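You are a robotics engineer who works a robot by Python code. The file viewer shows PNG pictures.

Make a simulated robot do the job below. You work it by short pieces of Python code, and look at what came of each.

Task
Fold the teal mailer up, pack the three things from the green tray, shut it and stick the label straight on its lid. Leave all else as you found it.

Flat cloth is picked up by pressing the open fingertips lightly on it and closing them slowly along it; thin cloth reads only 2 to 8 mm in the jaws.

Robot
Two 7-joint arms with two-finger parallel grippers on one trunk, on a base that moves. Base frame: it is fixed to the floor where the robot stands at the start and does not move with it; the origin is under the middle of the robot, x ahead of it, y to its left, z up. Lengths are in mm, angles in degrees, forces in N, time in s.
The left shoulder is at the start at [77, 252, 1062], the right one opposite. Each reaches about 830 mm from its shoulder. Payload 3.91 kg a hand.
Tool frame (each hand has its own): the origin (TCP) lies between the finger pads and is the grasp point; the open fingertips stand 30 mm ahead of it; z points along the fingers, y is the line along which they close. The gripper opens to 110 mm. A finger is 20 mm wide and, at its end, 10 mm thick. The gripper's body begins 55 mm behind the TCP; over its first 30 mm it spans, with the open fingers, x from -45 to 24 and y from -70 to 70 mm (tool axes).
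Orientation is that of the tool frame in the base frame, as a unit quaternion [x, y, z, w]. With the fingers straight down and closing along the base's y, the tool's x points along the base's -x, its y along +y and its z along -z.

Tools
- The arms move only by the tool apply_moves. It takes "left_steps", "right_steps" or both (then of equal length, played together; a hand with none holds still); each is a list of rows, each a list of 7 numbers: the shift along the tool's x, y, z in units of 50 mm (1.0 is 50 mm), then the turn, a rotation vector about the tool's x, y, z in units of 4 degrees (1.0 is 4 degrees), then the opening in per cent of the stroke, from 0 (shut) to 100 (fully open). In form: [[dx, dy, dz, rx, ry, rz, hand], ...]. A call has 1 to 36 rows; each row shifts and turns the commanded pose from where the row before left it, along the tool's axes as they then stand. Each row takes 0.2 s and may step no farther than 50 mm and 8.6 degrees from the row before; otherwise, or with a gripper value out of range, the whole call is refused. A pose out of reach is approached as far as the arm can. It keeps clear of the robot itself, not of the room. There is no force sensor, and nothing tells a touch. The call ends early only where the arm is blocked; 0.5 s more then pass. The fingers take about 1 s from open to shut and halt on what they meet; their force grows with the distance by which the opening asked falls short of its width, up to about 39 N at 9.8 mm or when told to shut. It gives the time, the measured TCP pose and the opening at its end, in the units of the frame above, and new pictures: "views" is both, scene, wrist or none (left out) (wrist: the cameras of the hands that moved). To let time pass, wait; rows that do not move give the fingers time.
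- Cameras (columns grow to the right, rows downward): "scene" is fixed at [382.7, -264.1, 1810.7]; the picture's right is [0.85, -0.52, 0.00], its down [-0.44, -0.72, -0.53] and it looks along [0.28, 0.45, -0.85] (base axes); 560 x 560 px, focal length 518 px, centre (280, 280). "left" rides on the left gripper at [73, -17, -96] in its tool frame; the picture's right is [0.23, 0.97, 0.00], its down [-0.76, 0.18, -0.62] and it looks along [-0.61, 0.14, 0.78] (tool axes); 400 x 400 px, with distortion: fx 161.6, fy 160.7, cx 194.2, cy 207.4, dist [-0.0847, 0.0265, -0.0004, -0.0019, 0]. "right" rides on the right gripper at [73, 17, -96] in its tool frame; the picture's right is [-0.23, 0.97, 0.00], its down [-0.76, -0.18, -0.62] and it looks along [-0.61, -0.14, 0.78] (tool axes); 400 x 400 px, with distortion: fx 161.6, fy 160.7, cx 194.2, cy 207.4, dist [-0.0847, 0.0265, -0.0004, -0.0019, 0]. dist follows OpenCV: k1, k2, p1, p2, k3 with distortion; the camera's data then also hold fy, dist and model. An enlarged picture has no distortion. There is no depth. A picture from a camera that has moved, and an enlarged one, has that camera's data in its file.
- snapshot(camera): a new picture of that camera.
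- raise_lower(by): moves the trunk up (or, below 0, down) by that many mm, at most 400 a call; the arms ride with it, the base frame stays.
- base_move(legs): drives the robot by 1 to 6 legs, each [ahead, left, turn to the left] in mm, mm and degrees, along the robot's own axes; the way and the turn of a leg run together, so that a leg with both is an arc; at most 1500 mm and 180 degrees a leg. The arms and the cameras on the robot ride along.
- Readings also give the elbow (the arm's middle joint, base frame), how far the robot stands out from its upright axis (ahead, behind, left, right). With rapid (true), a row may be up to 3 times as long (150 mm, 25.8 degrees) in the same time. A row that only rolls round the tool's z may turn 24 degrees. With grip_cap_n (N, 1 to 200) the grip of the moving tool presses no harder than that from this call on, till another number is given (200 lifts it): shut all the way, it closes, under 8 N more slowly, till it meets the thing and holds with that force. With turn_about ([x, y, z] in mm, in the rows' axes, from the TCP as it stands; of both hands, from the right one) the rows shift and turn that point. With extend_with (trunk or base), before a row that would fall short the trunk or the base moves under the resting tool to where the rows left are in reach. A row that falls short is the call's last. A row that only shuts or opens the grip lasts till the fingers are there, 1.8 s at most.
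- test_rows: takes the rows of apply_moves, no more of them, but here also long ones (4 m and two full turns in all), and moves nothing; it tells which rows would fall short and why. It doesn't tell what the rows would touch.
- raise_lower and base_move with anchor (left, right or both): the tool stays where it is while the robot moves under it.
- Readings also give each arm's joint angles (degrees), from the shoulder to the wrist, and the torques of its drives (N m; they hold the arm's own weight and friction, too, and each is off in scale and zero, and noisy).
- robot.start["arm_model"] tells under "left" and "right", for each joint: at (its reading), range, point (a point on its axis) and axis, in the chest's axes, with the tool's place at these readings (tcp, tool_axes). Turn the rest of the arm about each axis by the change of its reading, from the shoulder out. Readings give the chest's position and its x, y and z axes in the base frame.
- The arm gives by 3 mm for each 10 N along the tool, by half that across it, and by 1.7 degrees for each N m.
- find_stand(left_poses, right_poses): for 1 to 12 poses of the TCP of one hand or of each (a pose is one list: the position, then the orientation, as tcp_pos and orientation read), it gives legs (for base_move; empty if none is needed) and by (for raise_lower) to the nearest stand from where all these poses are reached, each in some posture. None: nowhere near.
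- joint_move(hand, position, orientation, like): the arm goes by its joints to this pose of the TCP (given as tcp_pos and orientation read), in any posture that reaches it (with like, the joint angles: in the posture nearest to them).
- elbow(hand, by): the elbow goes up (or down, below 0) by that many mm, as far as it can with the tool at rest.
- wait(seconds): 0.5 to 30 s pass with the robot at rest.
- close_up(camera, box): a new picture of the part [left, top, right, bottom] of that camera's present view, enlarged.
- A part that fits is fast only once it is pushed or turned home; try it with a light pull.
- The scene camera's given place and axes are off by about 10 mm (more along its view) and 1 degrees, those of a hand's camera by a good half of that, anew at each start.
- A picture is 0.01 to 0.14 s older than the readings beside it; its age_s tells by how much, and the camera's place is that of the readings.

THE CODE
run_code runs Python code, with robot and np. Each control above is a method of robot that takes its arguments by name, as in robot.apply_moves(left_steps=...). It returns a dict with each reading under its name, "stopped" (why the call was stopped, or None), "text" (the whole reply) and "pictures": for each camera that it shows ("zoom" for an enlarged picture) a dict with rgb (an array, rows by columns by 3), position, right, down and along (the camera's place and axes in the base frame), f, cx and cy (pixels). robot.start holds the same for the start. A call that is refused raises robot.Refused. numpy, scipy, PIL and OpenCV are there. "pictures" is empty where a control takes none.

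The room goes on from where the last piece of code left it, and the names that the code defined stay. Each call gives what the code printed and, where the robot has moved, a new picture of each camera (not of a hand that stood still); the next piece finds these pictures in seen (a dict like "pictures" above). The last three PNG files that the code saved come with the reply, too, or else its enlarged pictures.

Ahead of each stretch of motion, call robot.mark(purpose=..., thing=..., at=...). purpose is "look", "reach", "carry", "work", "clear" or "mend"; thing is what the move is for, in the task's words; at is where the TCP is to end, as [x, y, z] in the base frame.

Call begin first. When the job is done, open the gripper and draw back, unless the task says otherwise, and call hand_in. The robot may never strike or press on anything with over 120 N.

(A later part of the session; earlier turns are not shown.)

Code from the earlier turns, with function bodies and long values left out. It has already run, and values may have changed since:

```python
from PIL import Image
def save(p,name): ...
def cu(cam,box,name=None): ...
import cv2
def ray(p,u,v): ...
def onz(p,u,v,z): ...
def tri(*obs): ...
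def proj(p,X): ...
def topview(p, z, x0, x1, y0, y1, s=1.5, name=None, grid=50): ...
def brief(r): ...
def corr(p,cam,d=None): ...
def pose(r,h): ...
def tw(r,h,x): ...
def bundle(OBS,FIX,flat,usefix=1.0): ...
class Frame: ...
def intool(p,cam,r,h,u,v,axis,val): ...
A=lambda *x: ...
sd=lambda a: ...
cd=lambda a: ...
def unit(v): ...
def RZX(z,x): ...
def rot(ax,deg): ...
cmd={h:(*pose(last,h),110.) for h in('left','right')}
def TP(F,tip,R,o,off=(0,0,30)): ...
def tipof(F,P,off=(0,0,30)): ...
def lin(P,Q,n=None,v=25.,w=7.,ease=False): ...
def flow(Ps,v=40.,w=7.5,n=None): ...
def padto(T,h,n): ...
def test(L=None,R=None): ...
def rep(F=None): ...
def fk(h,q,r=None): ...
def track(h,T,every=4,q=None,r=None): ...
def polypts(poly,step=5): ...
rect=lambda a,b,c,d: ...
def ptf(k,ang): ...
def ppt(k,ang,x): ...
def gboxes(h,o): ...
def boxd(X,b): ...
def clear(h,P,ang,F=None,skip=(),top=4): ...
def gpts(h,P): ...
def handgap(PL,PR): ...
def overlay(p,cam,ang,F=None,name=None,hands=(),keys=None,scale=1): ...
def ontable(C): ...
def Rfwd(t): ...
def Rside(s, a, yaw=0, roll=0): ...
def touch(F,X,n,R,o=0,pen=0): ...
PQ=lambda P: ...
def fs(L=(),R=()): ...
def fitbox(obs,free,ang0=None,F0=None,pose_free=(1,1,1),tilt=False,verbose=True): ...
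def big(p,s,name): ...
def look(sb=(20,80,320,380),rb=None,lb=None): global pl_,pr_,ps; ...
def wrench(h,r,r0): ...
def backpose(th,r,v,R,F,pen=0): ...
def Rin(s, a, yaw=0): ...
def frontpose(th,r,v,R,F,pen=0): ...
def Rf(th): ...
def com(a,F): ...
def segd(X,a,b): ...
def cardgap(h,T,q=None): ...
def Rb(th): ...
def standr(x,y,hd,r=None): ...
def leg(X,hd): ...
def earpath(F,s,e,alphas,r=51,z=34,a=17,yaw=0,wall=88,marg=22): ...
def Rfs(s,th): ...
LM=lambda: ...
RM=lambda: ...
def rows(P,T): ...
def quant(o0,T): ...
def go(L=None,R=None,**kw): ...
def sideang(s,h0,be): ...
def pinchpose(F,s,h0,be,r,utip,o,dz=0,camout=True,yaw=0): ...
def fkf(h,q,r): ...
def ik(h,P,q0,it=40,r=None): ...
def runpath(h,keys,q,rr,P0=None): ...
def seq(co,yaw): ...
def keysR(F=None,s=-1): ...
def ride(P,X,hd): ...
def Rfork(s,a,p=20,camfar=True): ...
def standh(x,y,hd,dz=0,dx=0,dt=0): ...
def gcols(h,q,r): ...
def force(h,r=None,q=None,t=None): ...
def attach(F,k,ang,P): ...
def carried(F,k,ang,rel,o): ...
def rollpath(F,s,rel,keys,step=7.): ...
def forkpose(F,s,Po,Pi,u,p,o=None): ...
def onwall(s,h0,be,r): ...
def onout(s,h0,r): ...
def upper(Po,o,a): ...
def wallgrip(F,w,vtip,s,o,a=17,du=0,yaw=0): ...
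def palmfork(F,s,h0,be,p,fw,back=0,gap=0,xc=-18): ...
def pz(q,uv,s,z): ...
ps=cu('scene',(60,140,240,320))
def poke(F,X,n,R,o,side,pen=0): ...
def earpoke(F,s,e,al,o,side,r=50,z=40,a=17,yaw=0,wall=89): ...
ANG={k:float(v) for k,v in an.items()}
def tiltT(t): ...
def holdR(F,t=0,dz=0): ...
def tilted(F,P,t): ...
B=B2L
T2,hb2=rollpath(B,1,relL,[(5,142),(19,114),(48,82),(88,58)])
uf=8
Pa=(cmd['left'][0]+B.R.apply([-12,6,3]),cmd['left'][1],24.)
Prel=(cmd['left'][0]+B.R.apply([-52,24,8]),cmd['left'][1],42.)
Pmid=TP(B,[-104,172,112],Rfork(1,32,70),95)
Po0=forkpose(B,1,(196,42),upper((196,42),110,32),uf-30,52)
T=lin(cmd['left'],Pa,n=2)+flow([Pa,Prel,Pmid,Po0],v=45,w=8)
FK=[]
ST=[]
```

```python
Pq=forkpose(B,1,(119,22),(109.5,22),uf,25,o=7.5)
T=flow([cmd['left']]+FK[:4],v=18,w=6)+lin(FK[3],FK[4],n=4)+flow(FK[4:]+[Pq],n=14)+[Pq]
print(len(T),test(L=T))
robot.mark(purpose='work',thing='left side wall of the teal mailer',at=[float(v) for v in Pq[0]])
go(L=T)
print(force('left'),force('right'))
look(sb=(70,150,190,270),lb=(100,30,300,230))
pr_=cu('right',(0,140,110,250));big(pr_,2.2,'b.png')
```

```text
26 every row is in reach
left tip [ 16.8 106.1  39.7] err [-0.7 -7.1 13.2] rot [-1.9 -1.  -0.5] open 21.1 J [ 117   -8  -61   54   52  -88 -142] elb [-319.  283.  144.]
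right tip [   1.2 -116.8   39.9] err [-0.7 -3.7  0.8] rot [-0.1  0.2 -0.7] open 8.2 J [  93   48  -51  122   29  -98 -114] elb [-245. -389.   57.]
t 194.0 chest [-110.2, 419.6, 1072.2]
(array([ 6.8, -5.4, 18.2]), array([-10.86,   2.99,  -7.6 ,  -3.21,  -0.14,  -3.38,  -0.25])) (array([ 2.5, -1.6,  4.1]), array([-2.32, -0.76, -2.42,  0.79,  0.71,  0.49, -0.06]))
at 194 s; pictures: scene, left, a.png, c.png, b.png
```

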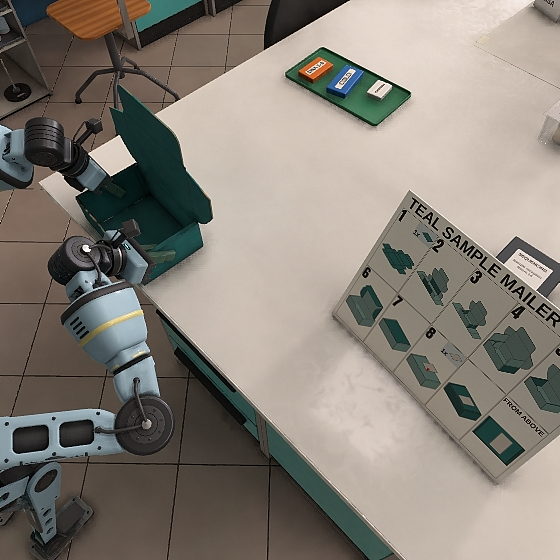

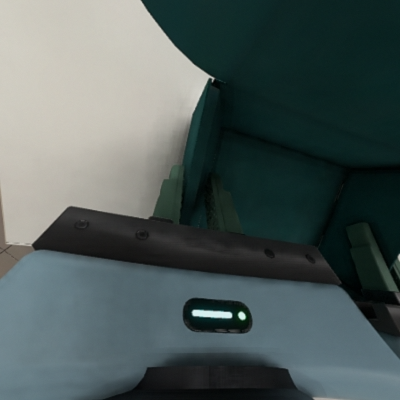

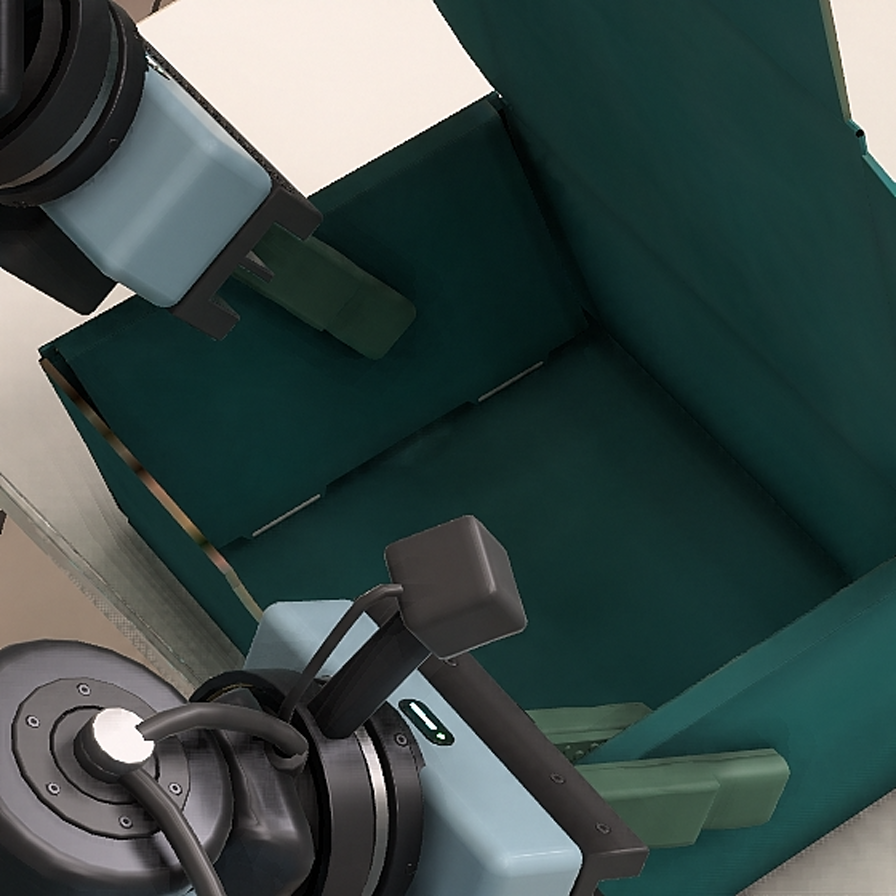

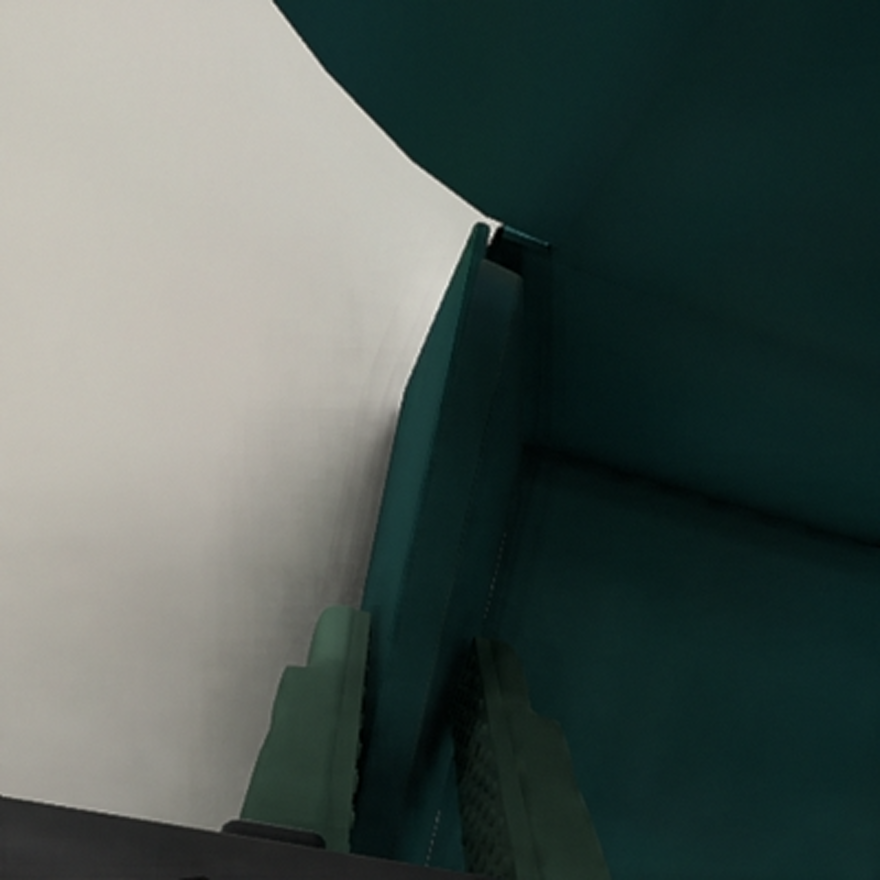

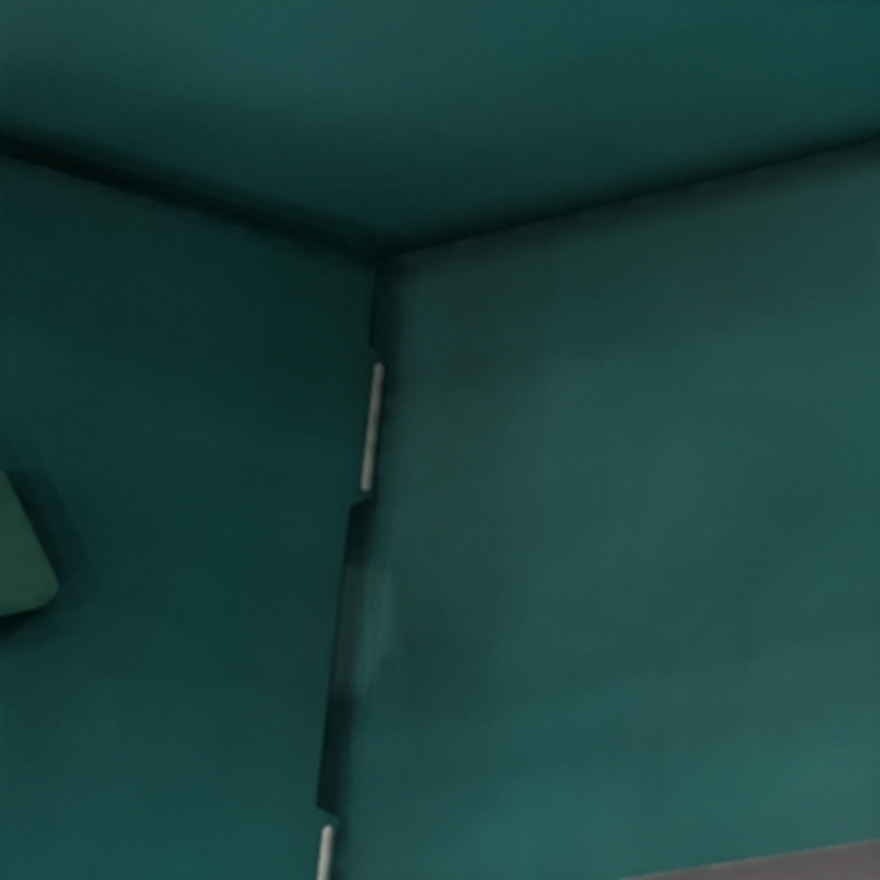

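```python
Pq2=forkpose(B,1,(116,40),(106.5,40),uf,25,o=0)
print(tipof(B,Pq2))
robot.mark(purpose='work',thing='left side wall of the teal mailer',at=[float(v) for v in Pq2[0]])
go(L=lin(cmd['left'],Pq2,n=3)+[Pq2,Pq2])
print(force('left'),force('right'))
look(sb=(70,150,190,270),lb=(100,30,300,230))
pr_=cu('right',(0,140,110,250));big(pr_,2.2,'b.png')
```

```text
[ 17.06 111.25  44.23]
left tip [ 15.9 110.4  43.1] err [-1.3 -0.4 -1.2] rot [-0.9 -0.2  0. ] open 20.0 J [ 118   -8  -61   52   52  -90 -143] elb [-322.  277.  147.]
right tip [   1.9 -114.2   39.7] err [-0.  -1.6  0.7] rot [ 0.9  0.3 -0.3] open 8.2 J [  93   49  -51  122   30  -97 -113] elb [-246. -390.   60.]
t 195.1 chest [-109.2, 418.7, 1072.8]
(array([ 2.7,  0.2, -6. ]), array([ 4.17, -1.1 , -1.13,  1.5 , -0.56, -0.12, -0.03])) (array([1. , 0.4, 4.9]), array([-2.68,  0.4 , -2.48, -0.05,  0.22,  0.1 , -0.46]))
at 195 s; pictures: scene, left, a.png, c.png, b.png
```

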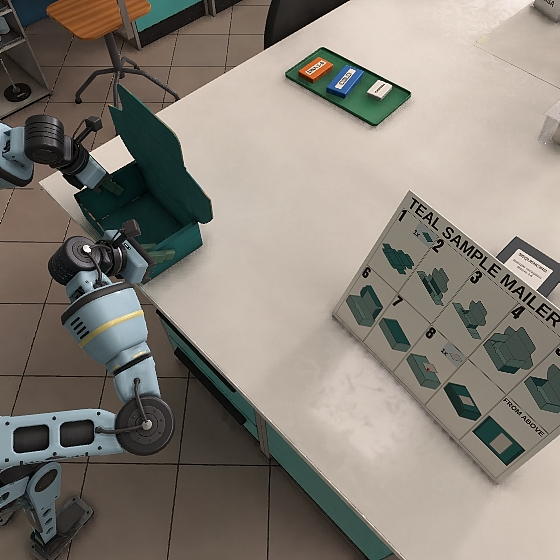

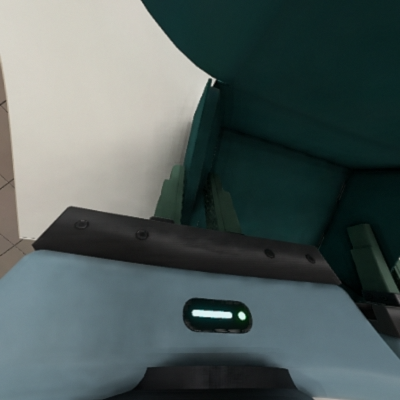

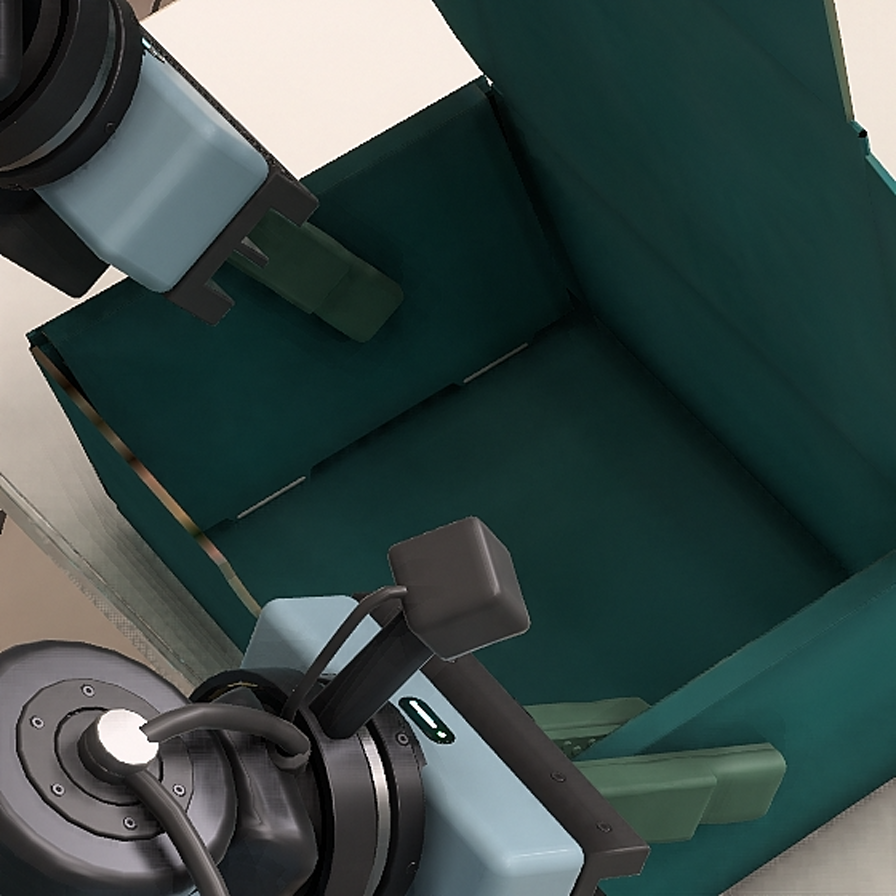

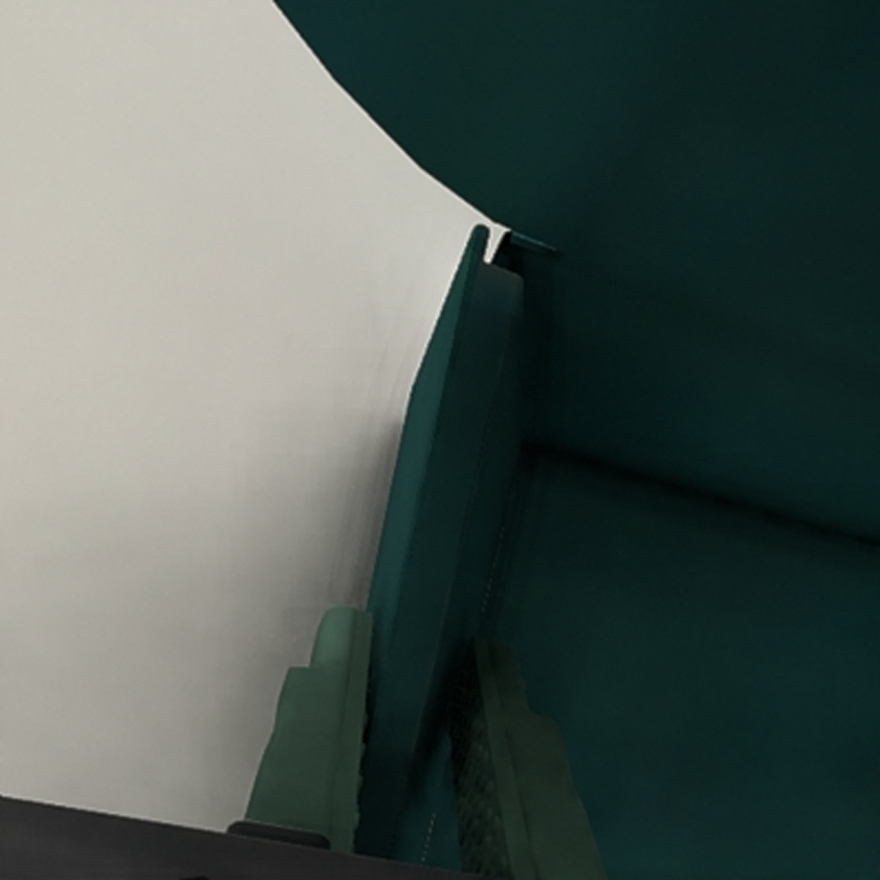

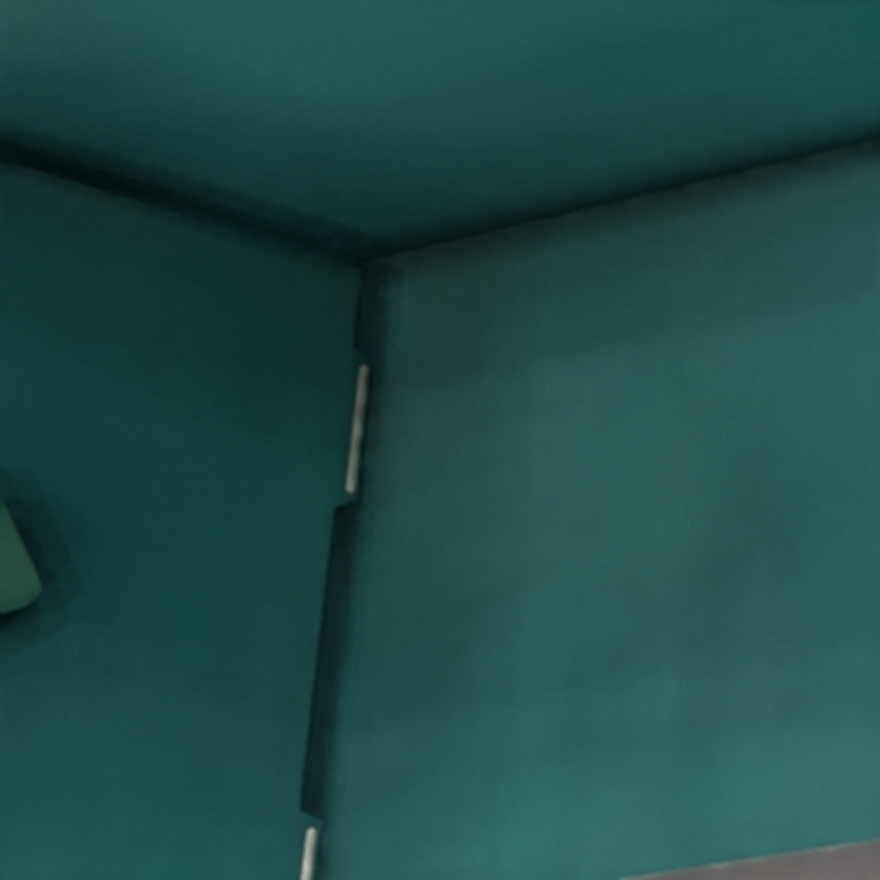

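```python
def wallpinch(F,s,vout,o,z,u,p,a=90,ocmd=None):
    """outer pad's front edge at (vout,z); jaws o wide"""
    Po=A(vout,z);return forkpose(F,s,Po,upper(Po,o,a),u,p,o=o if ocmd is None else ocmd)
Q1=wallpinch(B,1,119.5,25,37,uf-2,24);Q2=wallpinch(B,1,119.5,34,8,-12,13,a=88)
Q3=wallpinch(B,1,119.5,24,9,-12,13,a=86,ocmd=12);Q4=wallpinch(B,1,119.5,16,10,-12,13,a=86,ocmd=0);Q5=wallpinch(B,1,119.5,10,10,-12,13,a=90,ocmd=0)
T=lin(cmd['left'],Q1,n=2)+lin(Q1,Q2,n=5,ease=True)+lin(Q2,Q3,n=2)+lin(Q3,Q4,n=2)+lin(Q4,Q5,n=3)+[Q5]
print(test(L=T),clear('left',Q5,{**ANG,**sideang(1,90,180),'feL':90,'beL':90},skip=[('tip','inL'),('tip','outL'),('fing',''),('car',''),('tip','spL'),('tip','feL'),('tip','beL')],top=5))
track('left',[Q1,Q2,Q5],every=1)
```

```text
every row is in reach [(6.5, 'body', 'inL'), (6.5, 'body', 'outL'), (6.5, 'body', 'spL'), (10.0, 'tip+1', 'base'), (10.0, 'tip-1', 'base')]
l 0 [ 119.  -10.  -63.   50.   54.  -89. -143.] err 0.0 elbow [-320.  271.  155.] wrist [-74. 107. 242.]
l 1 [ 120.  -14.  -64.   38.   62.  -92. -148.] err 0.0 elbow [-321.  247.  160.] wrist [-52. 110. 225.]
l 2 [ 121.  -13.  -66.   38.   63.  -93. -148.] err 0.0 elbow [-320.  253.  165.] wrist [-52. 115. 227.]
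at 195 s; pictures: scene
```

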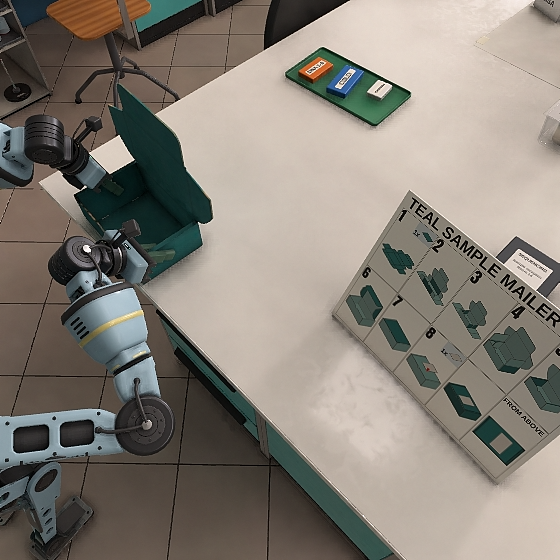

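```python
robot.mark(purpose='mend',thing='left side wall of the teal mailer',at=[float(v) for v in Q5[0]])
go(L=T)
print(force('left'),force('right'))
look(sb=(70,150,190,270),lb=(100,30,300,230))
pr_=cu('right',(0,140,110,250));big(pr_,2.2,'b.png')
```

```text
left tip [ -2.6 114.5  13.9] err [-0.4 -0.1  1.6] rot [ 0.1 -0.   0. ] open 8.8 J [ 119  -14  -60   39   56  -95 -149] elb [-321.  251.  156.]
right tip [   0.2 -114.8   39. ] err [-1.8 -2.2 -0.1] rot [0.  0.2 0.3] open 8.2 J [  93   49  -51  122   30  -97 -114] elb [-245. -392.   59.]
t 198.4 chest [-109.4, 418.3, 1072.8]
(array([ 3.8,  2.6, -0.6]), array([ 0.05, -2.37, -1.49,  1.69,  0.72, -0.37,  0.15])) (array([-4.1, -3.1,  5.2]), array([-2.  , -1.09, -2.3 , -0.78,  0.18,  0.57,  0.08]))
at 198 s; pictures: scene, left, a.png, c.png, b.png
```

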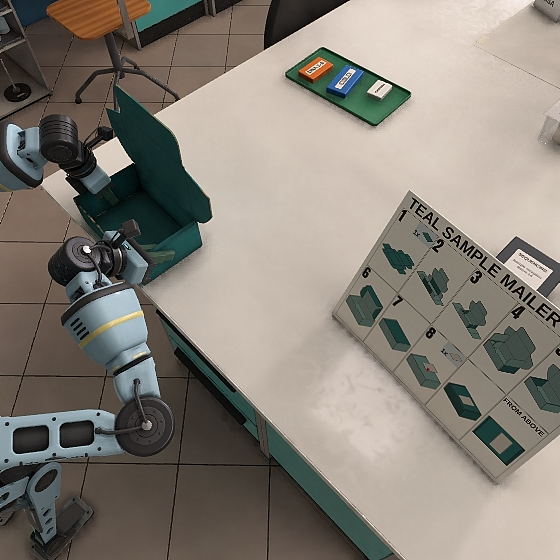

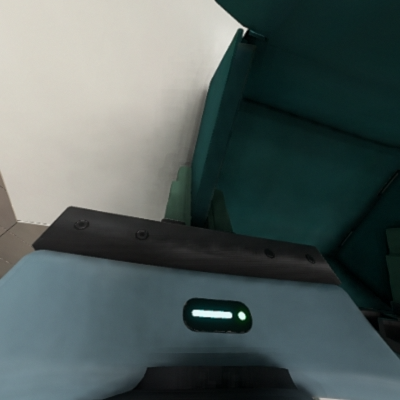

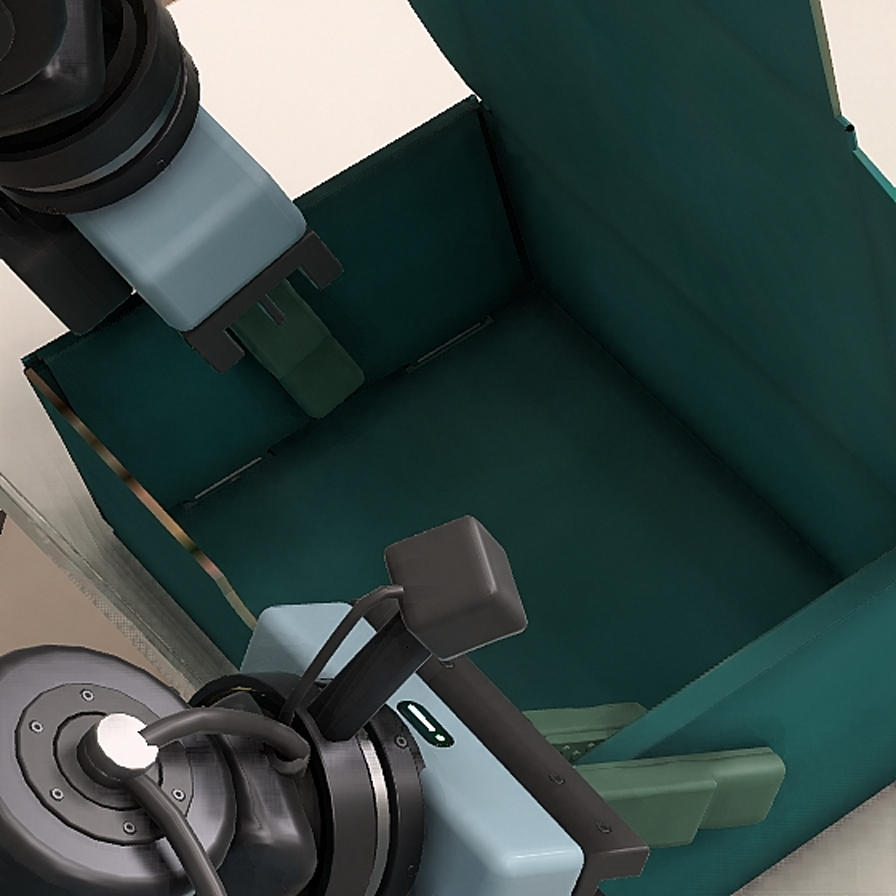

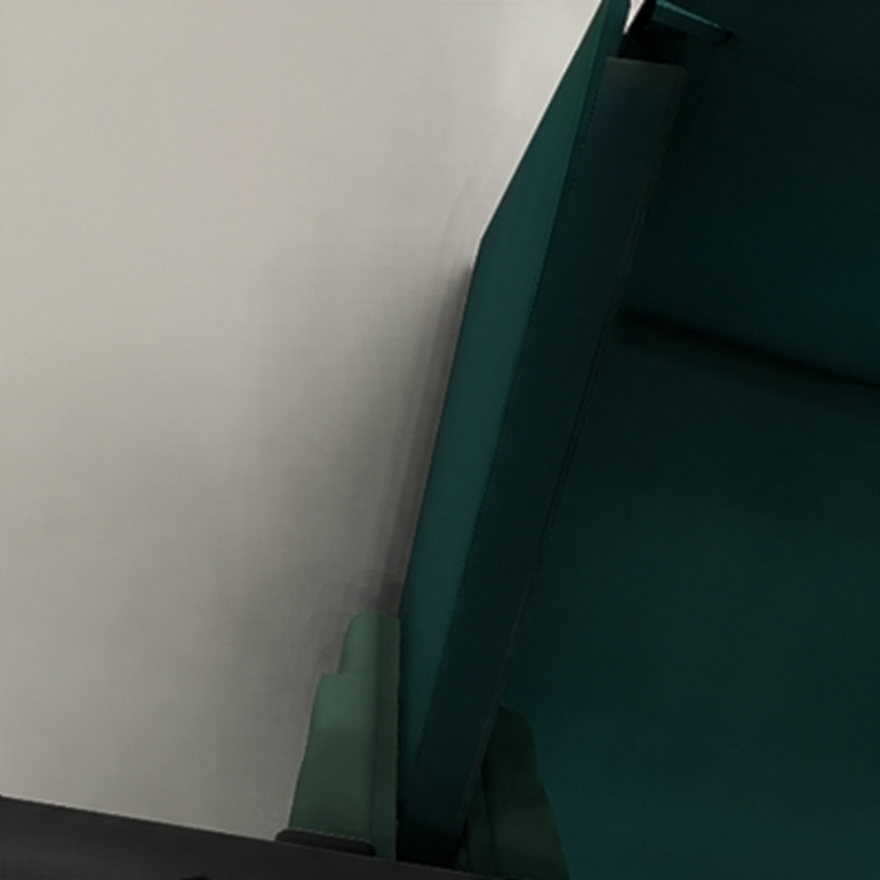

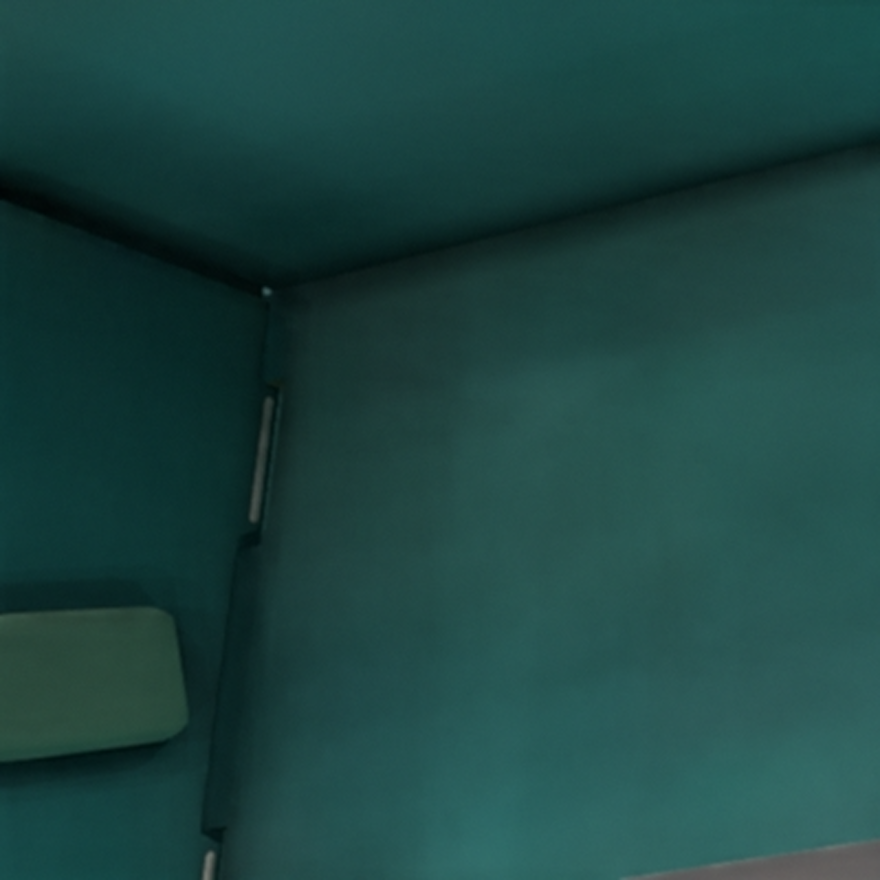

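```python
def lowz(P,F=None): return (F or B).l(P[0]+P[1].apply([-10,0,30]))
print(lowz(LM()))
U1=wallpinch(B,1,119.4,10,13,-8,25,ocmd=0);U2=wallpinch(B,1,119.4,10,-8,-8,25,ocmd=0)
T=[cmd['left']]+lin(cmd['left'],U1,n=3)+lin(U1,U2,n=5)+[U2]
robot.mark(purpose='work',thing='left side wall of the teal mailer',at=[float(v) for v in U2[0]])
go(L=T,grip_cap_n=8)
print(force('left'),force('right'),lowz(LM()))
look(sb=(70,150,190,270),lb=(100,30,300,230))
pr_=cu('right',(0,140,110,250));big(pr_,2.2,'b.png')
```

```text
[-12.34 114.5   11.62]
left tip [ -1.6 116.4  11.4] err [-1.6  1.6 15.6] rot [0.4 2.1 0.6] open 9.7 J [ 114   -6  -62   57   51  -92 -140] elb [-325.  292.  123.]
right tip [   0.1 -113.5   40.1] err [-1.8 -1.   1. ] rot [0.  0.2 0.8] open 8.2 J [  93   49  -51  122   30  -97 -114] elb [-246. -393.   59.]
t 200.7 chest [-110.7, 418.4, 1073.0]
(array([ 3.2,  8.9, 24.2]), array([-14.5 ,  -5.08,  -8.14,   0.14,   2.47,  -0.65,  -0.06])) (array([-5.1, -2.4,  4.6]), array([-1.56, -0.69, -1.91, -1.13, -0.25,  0.37,  0.24])) [-10.78 116.28   7.47]
at 201 s; pictures: scene, left, a.png, c.png, b.png
```

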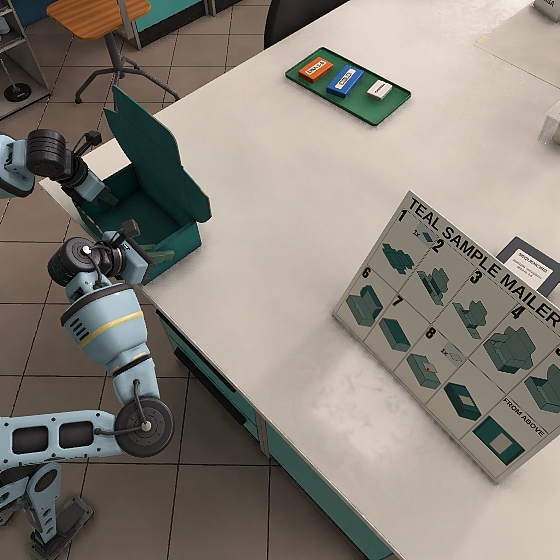

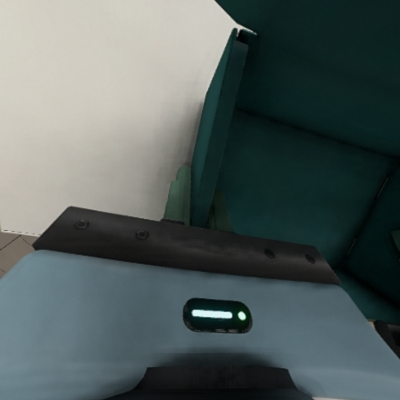

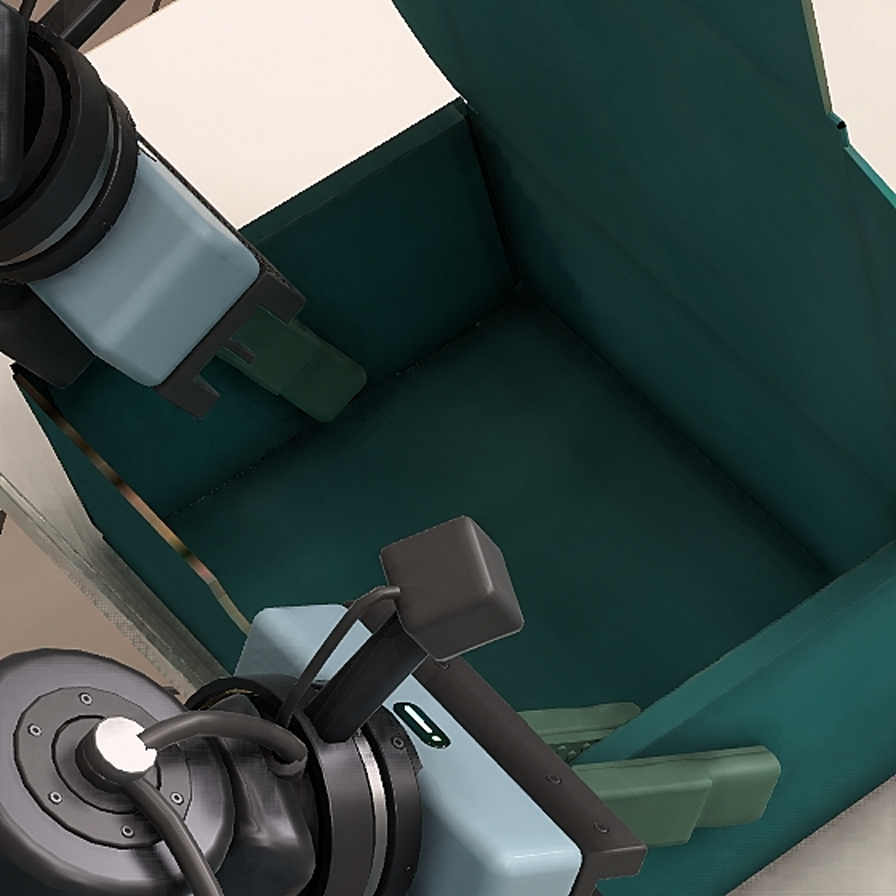

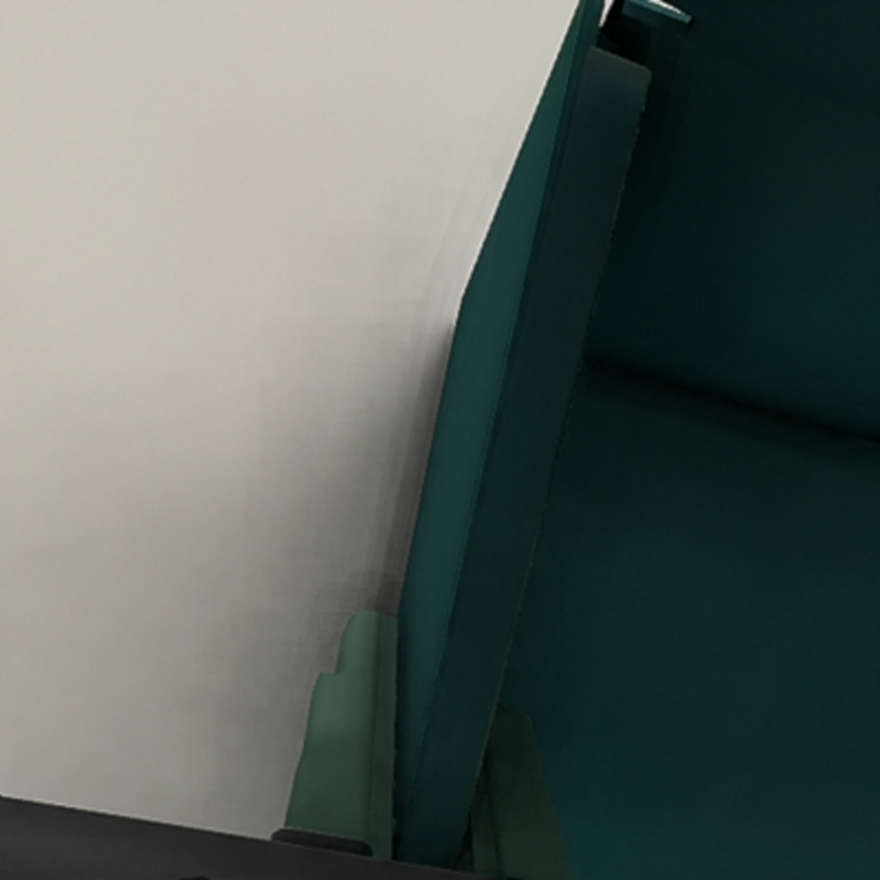

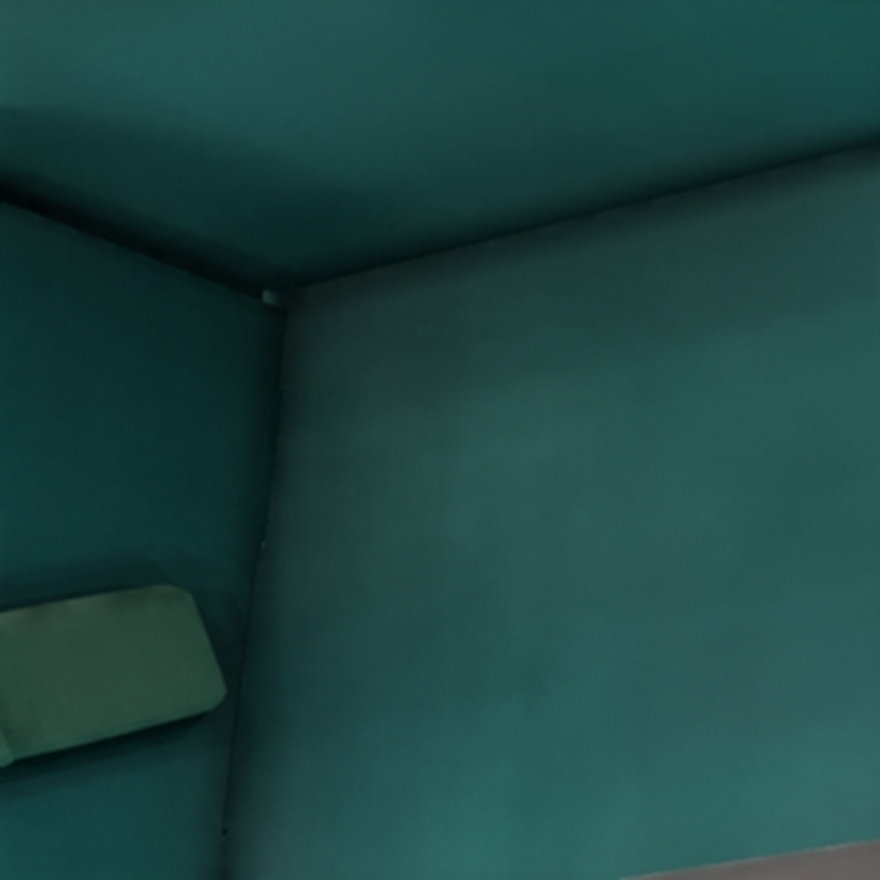

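```python
m_=LM();Lh=(m_[0]+A(0,0,-5),cmd['left'][1],0.)
robot.mark(purpose='work',thing='right side wall of the teal mailer',at=[float(v) for v in wallpinch(B,-1,119,10,7,-8,25)[0]])
go(L=lin(cmd['left'],Lh,n=2),grip_cap_n=200)
x=lowz(RM());print(x);vo=-x[1]+5
V=[wallpinch(B,-1,vo,10,z,u,p,ocmd=0) for z,u,p in((32,-6,41),(24,-7,29),(13,-8,25))];V2=wallpinch(B,-1,vo,10,-8,-8,25,ocmd=0)
T=[cmd['right']]+flow([cmd['right']]+V,v=12,w=6)+lin(V[-1],V2,n=5)+[V2]
print(test(R=T))
go(R=T,grip_cap_n=8)
print(force('left'),force('right'),lowz(RM()))
look(sb=(70,150,230,310),lb=(290,130,400,240))
pr_=cu('right',(100,30,300,230));big(pr_,2.2,'b.png')
```

```text
left tip [ -3.1 116.2  10.6] err [-1.5 -0.   4.2] rot [0.2 2.  0.6] open 8.7 J [ 114   -6  -62   58   51  -92 -140] elb [-323.  295.  122.]
right tip [  -0.1 -113.2   40.3] err [-2.1 -0.9  1.2] rot [0.2 0.  1. ] open 8.2 J [  93   49  -51  123   30  -97 -114] elb [-247. -394.   57.]
t 201.5 chest [-109.0, 419.5, 1072.2]
[  -6.26 -113.27   32.43]
every row is in reach
left tip [ -3.3 116.5  11.6] err [-1.8  0.1  5.2] rot [0.4 2.  1.2] open 8.7 J [ 114   -6  -62   58   51  -92 -139] elb [-322.  292.  123.]
right tip [  -2.  -113.6   12.7] err [-2.5 -0.6 16.7] rot [0.2 1.2 0.4] open 9.6 J [ 101   44  -51  103   57 -105 -121] elb [-222. -360.   80.]
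t 204.5 chest [-109.6, 419.2, 1072.1]
(array([3.9, 3.5, 4.1]), array([-2.56, -2.41, -3.6 ,  2.22,  0.63, -0.09, -0.43])) (array([-3.9, -1.1, 29.9]), array([-14.66,  -0.07, -11.11,  -2.8 ,   0.97,  -0.26,   0.04])) [ -11.15 -113.68    8.62]
at 205 s; pictures: scene, right, a.png, c.png, b.png
```

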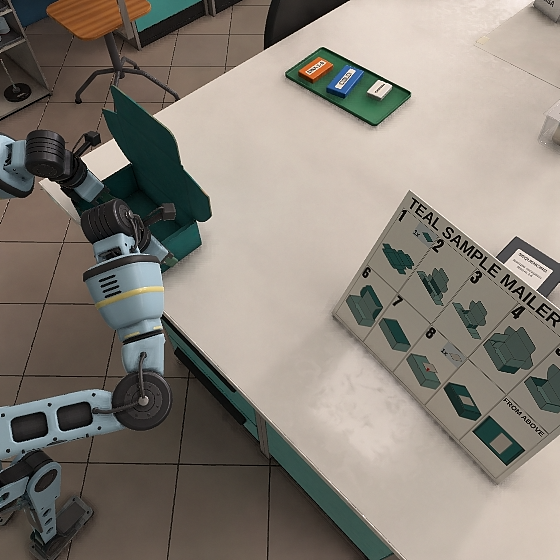

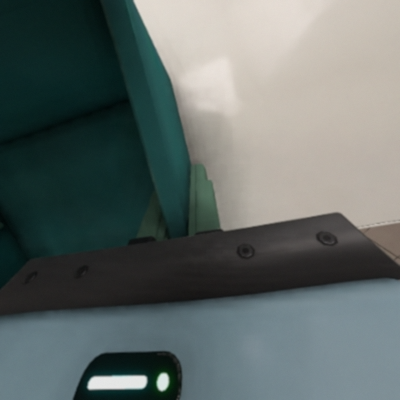

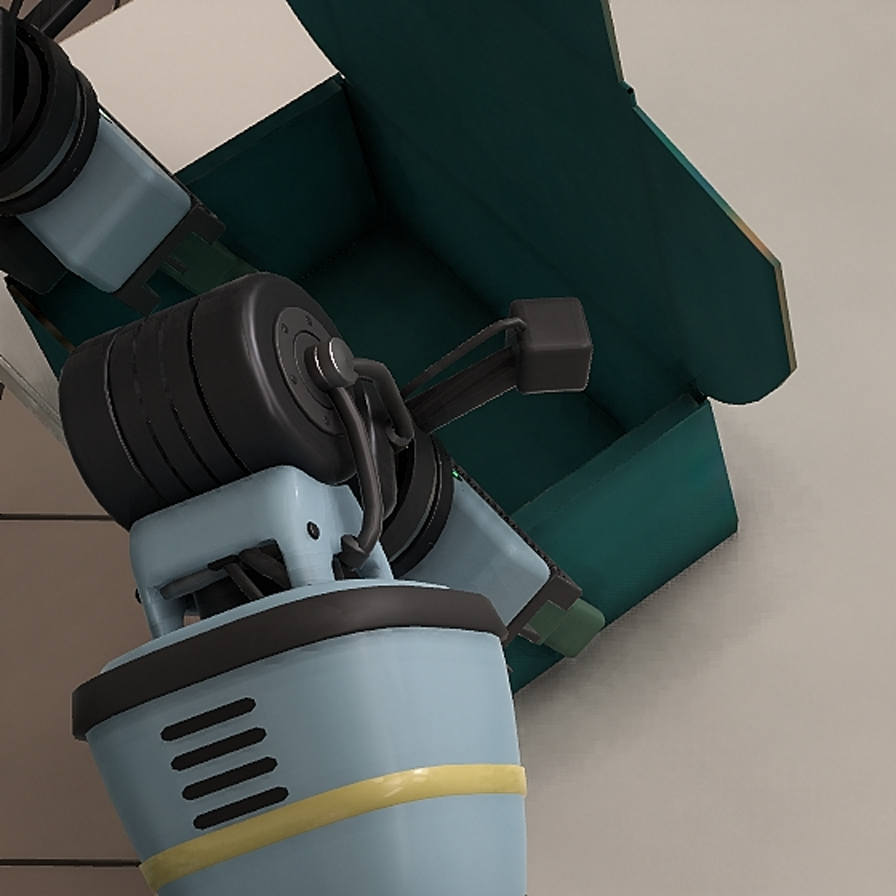

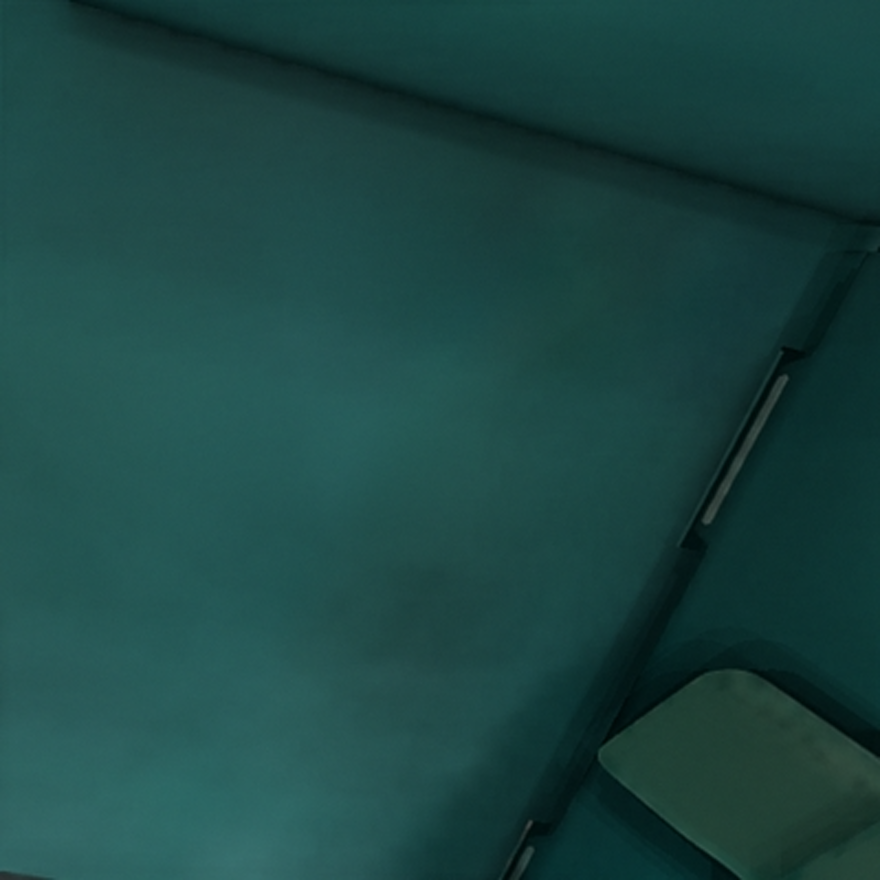

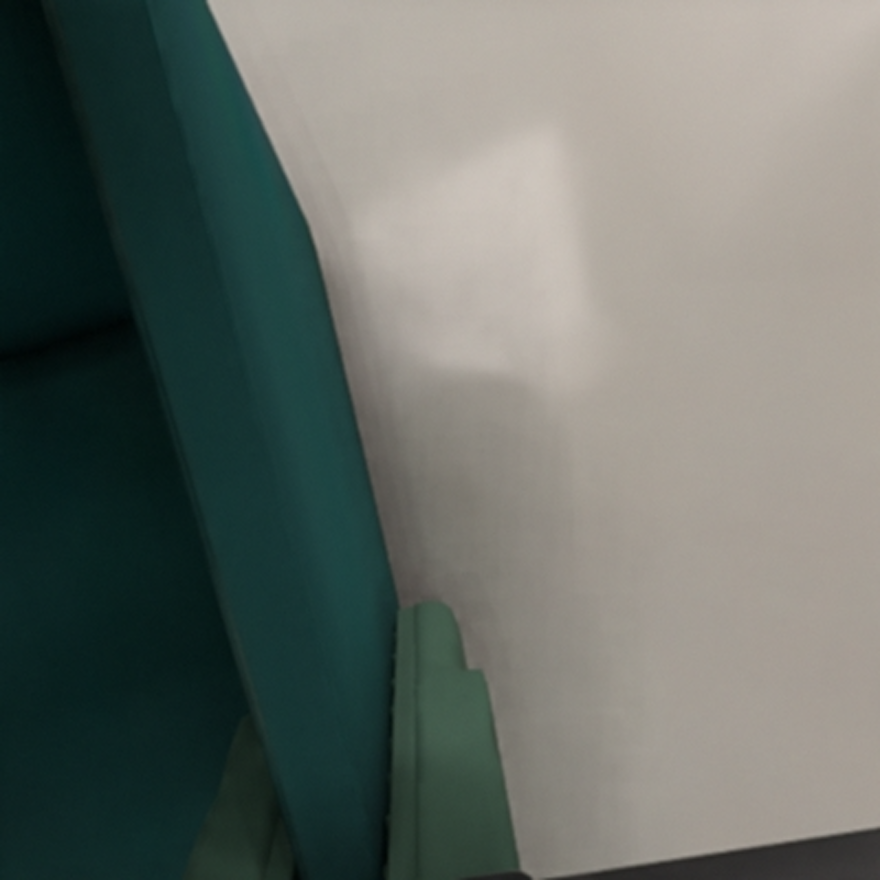

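```python
m_=RM();k=np.sign((B.R.inv()*m_[1]).apply([0,1,0])[1])*-1
piv=B.l(m_[0]+m_[1].apply([-24,k*4.9,-55]));print(piv,k)
def leanpress(a,p,dz):
    dep=85*cd(p)-14*sd(p);o=9.9*cd(a-90)+dep*sd(a-90)
    return TP(B,piv+A(2,0.3,dz),Rfork(-1,a,p),max(o-1.5,0) if a>92 else 0,off=(-24,k*o/2,-55))
W=[leanpress(a,p,dz) for a,p,dz in((94,27,-12),(98,29,-12),(102,31,-13),(106,32,-15),(106,32,-17))]
print(test(R=W));print([(round(P[2]),handgap(LM(),P)[0]) for P in W])
P=leanpress(106,32,0);print(clear('right',P,{**ANG,**sideang(-1,90,180)},top=8))
track('right',W,every=1)
```

```text
[ -58.25 -119.2    80.7 ] 1.0
every row is in reach
[(13, 84.6), (18, 79.9), (22, 74.4), (26, 67.9), (26, 67.5)]
[(-10.9, 'body', 'front'), (-8.0, 'body', 'inR'), (-7.9, 'body', 'spR'), (-6.9, 'body', 'outR'), (-4.3, 'body', 'feR'), (-1.9, 'car+1', 'outR'), (-1.9, 'car+1', 'spR'), (-1.2, 'tip-1', 'inR')]
r 0 [ 104.   45.  -59.  104.   54. -103. -119.] err 0.0 elbow [-222. -364.   95.] wrist [ -96. -102.  199.]
r 1 [ 109.   45.  -65.  105.   53. -103. -118.] err 0.0 elbow [-219. -363.  111.] wrist [-101.  -91.  196.]
r 2 [ 113.   45.  -72.  105.   52. -102. -117.] err 0.0 elbow [-216. -361.  125.] wrist [-105.  -81.  191.]
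r 3 [ 116.   45.  -78.  105.   52. -102. -116.] err 0.0 elbow [-213. -357.  139.] wrist [-107.  -71.  184.]
r 4 [ 119.   45.  -82.  105.   54. -100. -115.] err 0.0 elbow [-213. -359.  149.] wrist [-107.  -71.  182.]
at 205 s; pictures: scene
```

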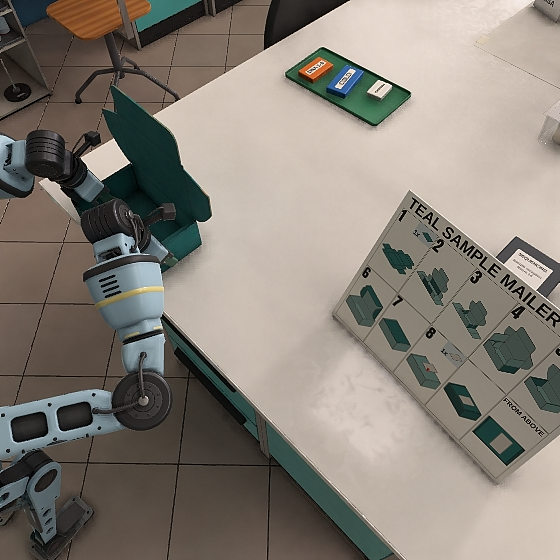

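```python
def handover(p,cam,P,boxes,name,scale):
    q=corr(p,cam);im=cv2.resize(np.clip((np.asarray(p['rgb'])/255.)**0.6*290,0,255).astype(np.uint8),None,fx=scale,fy=scale,interpolation=cv2.INTER_CUBIC)
    for b in boxes:
        C=np.array(np.meshgrid(*b,indexing='ij')).reshape(3,-1).T;W_=P[1].apply(C)+P[0];uv=(proj(q,W_)+0.5)*scale-0.5
        for i in range(8):
            for j in(1,2,4):
                if not i&j: cv2.line(im,tuple((uv[i]*8).round().astype(int)),tuple((uv[i|j]*8).round().astype(int)),(255,60,60),1,cv2.LINE_AA,3)
    Image.fromarray(im).save(name)
z=cu('scene',(50,140,130,220))
handover(z,'scene',LM(),[([-24,24],[-60,60],[-66,-55]),([-45,-24],[-25,25],[-105,-63])],'a.png',1.7)
z2=cu('left',(250,100,400,330))
handover(z2,'left',RM(),[([-24,24],[-60,60],[-66,-55]),([-45,-24],[-25,25],[-105,-63])],'b.png',2.2)
```

```text
at 205 s; pictures: a.png, b.png
```

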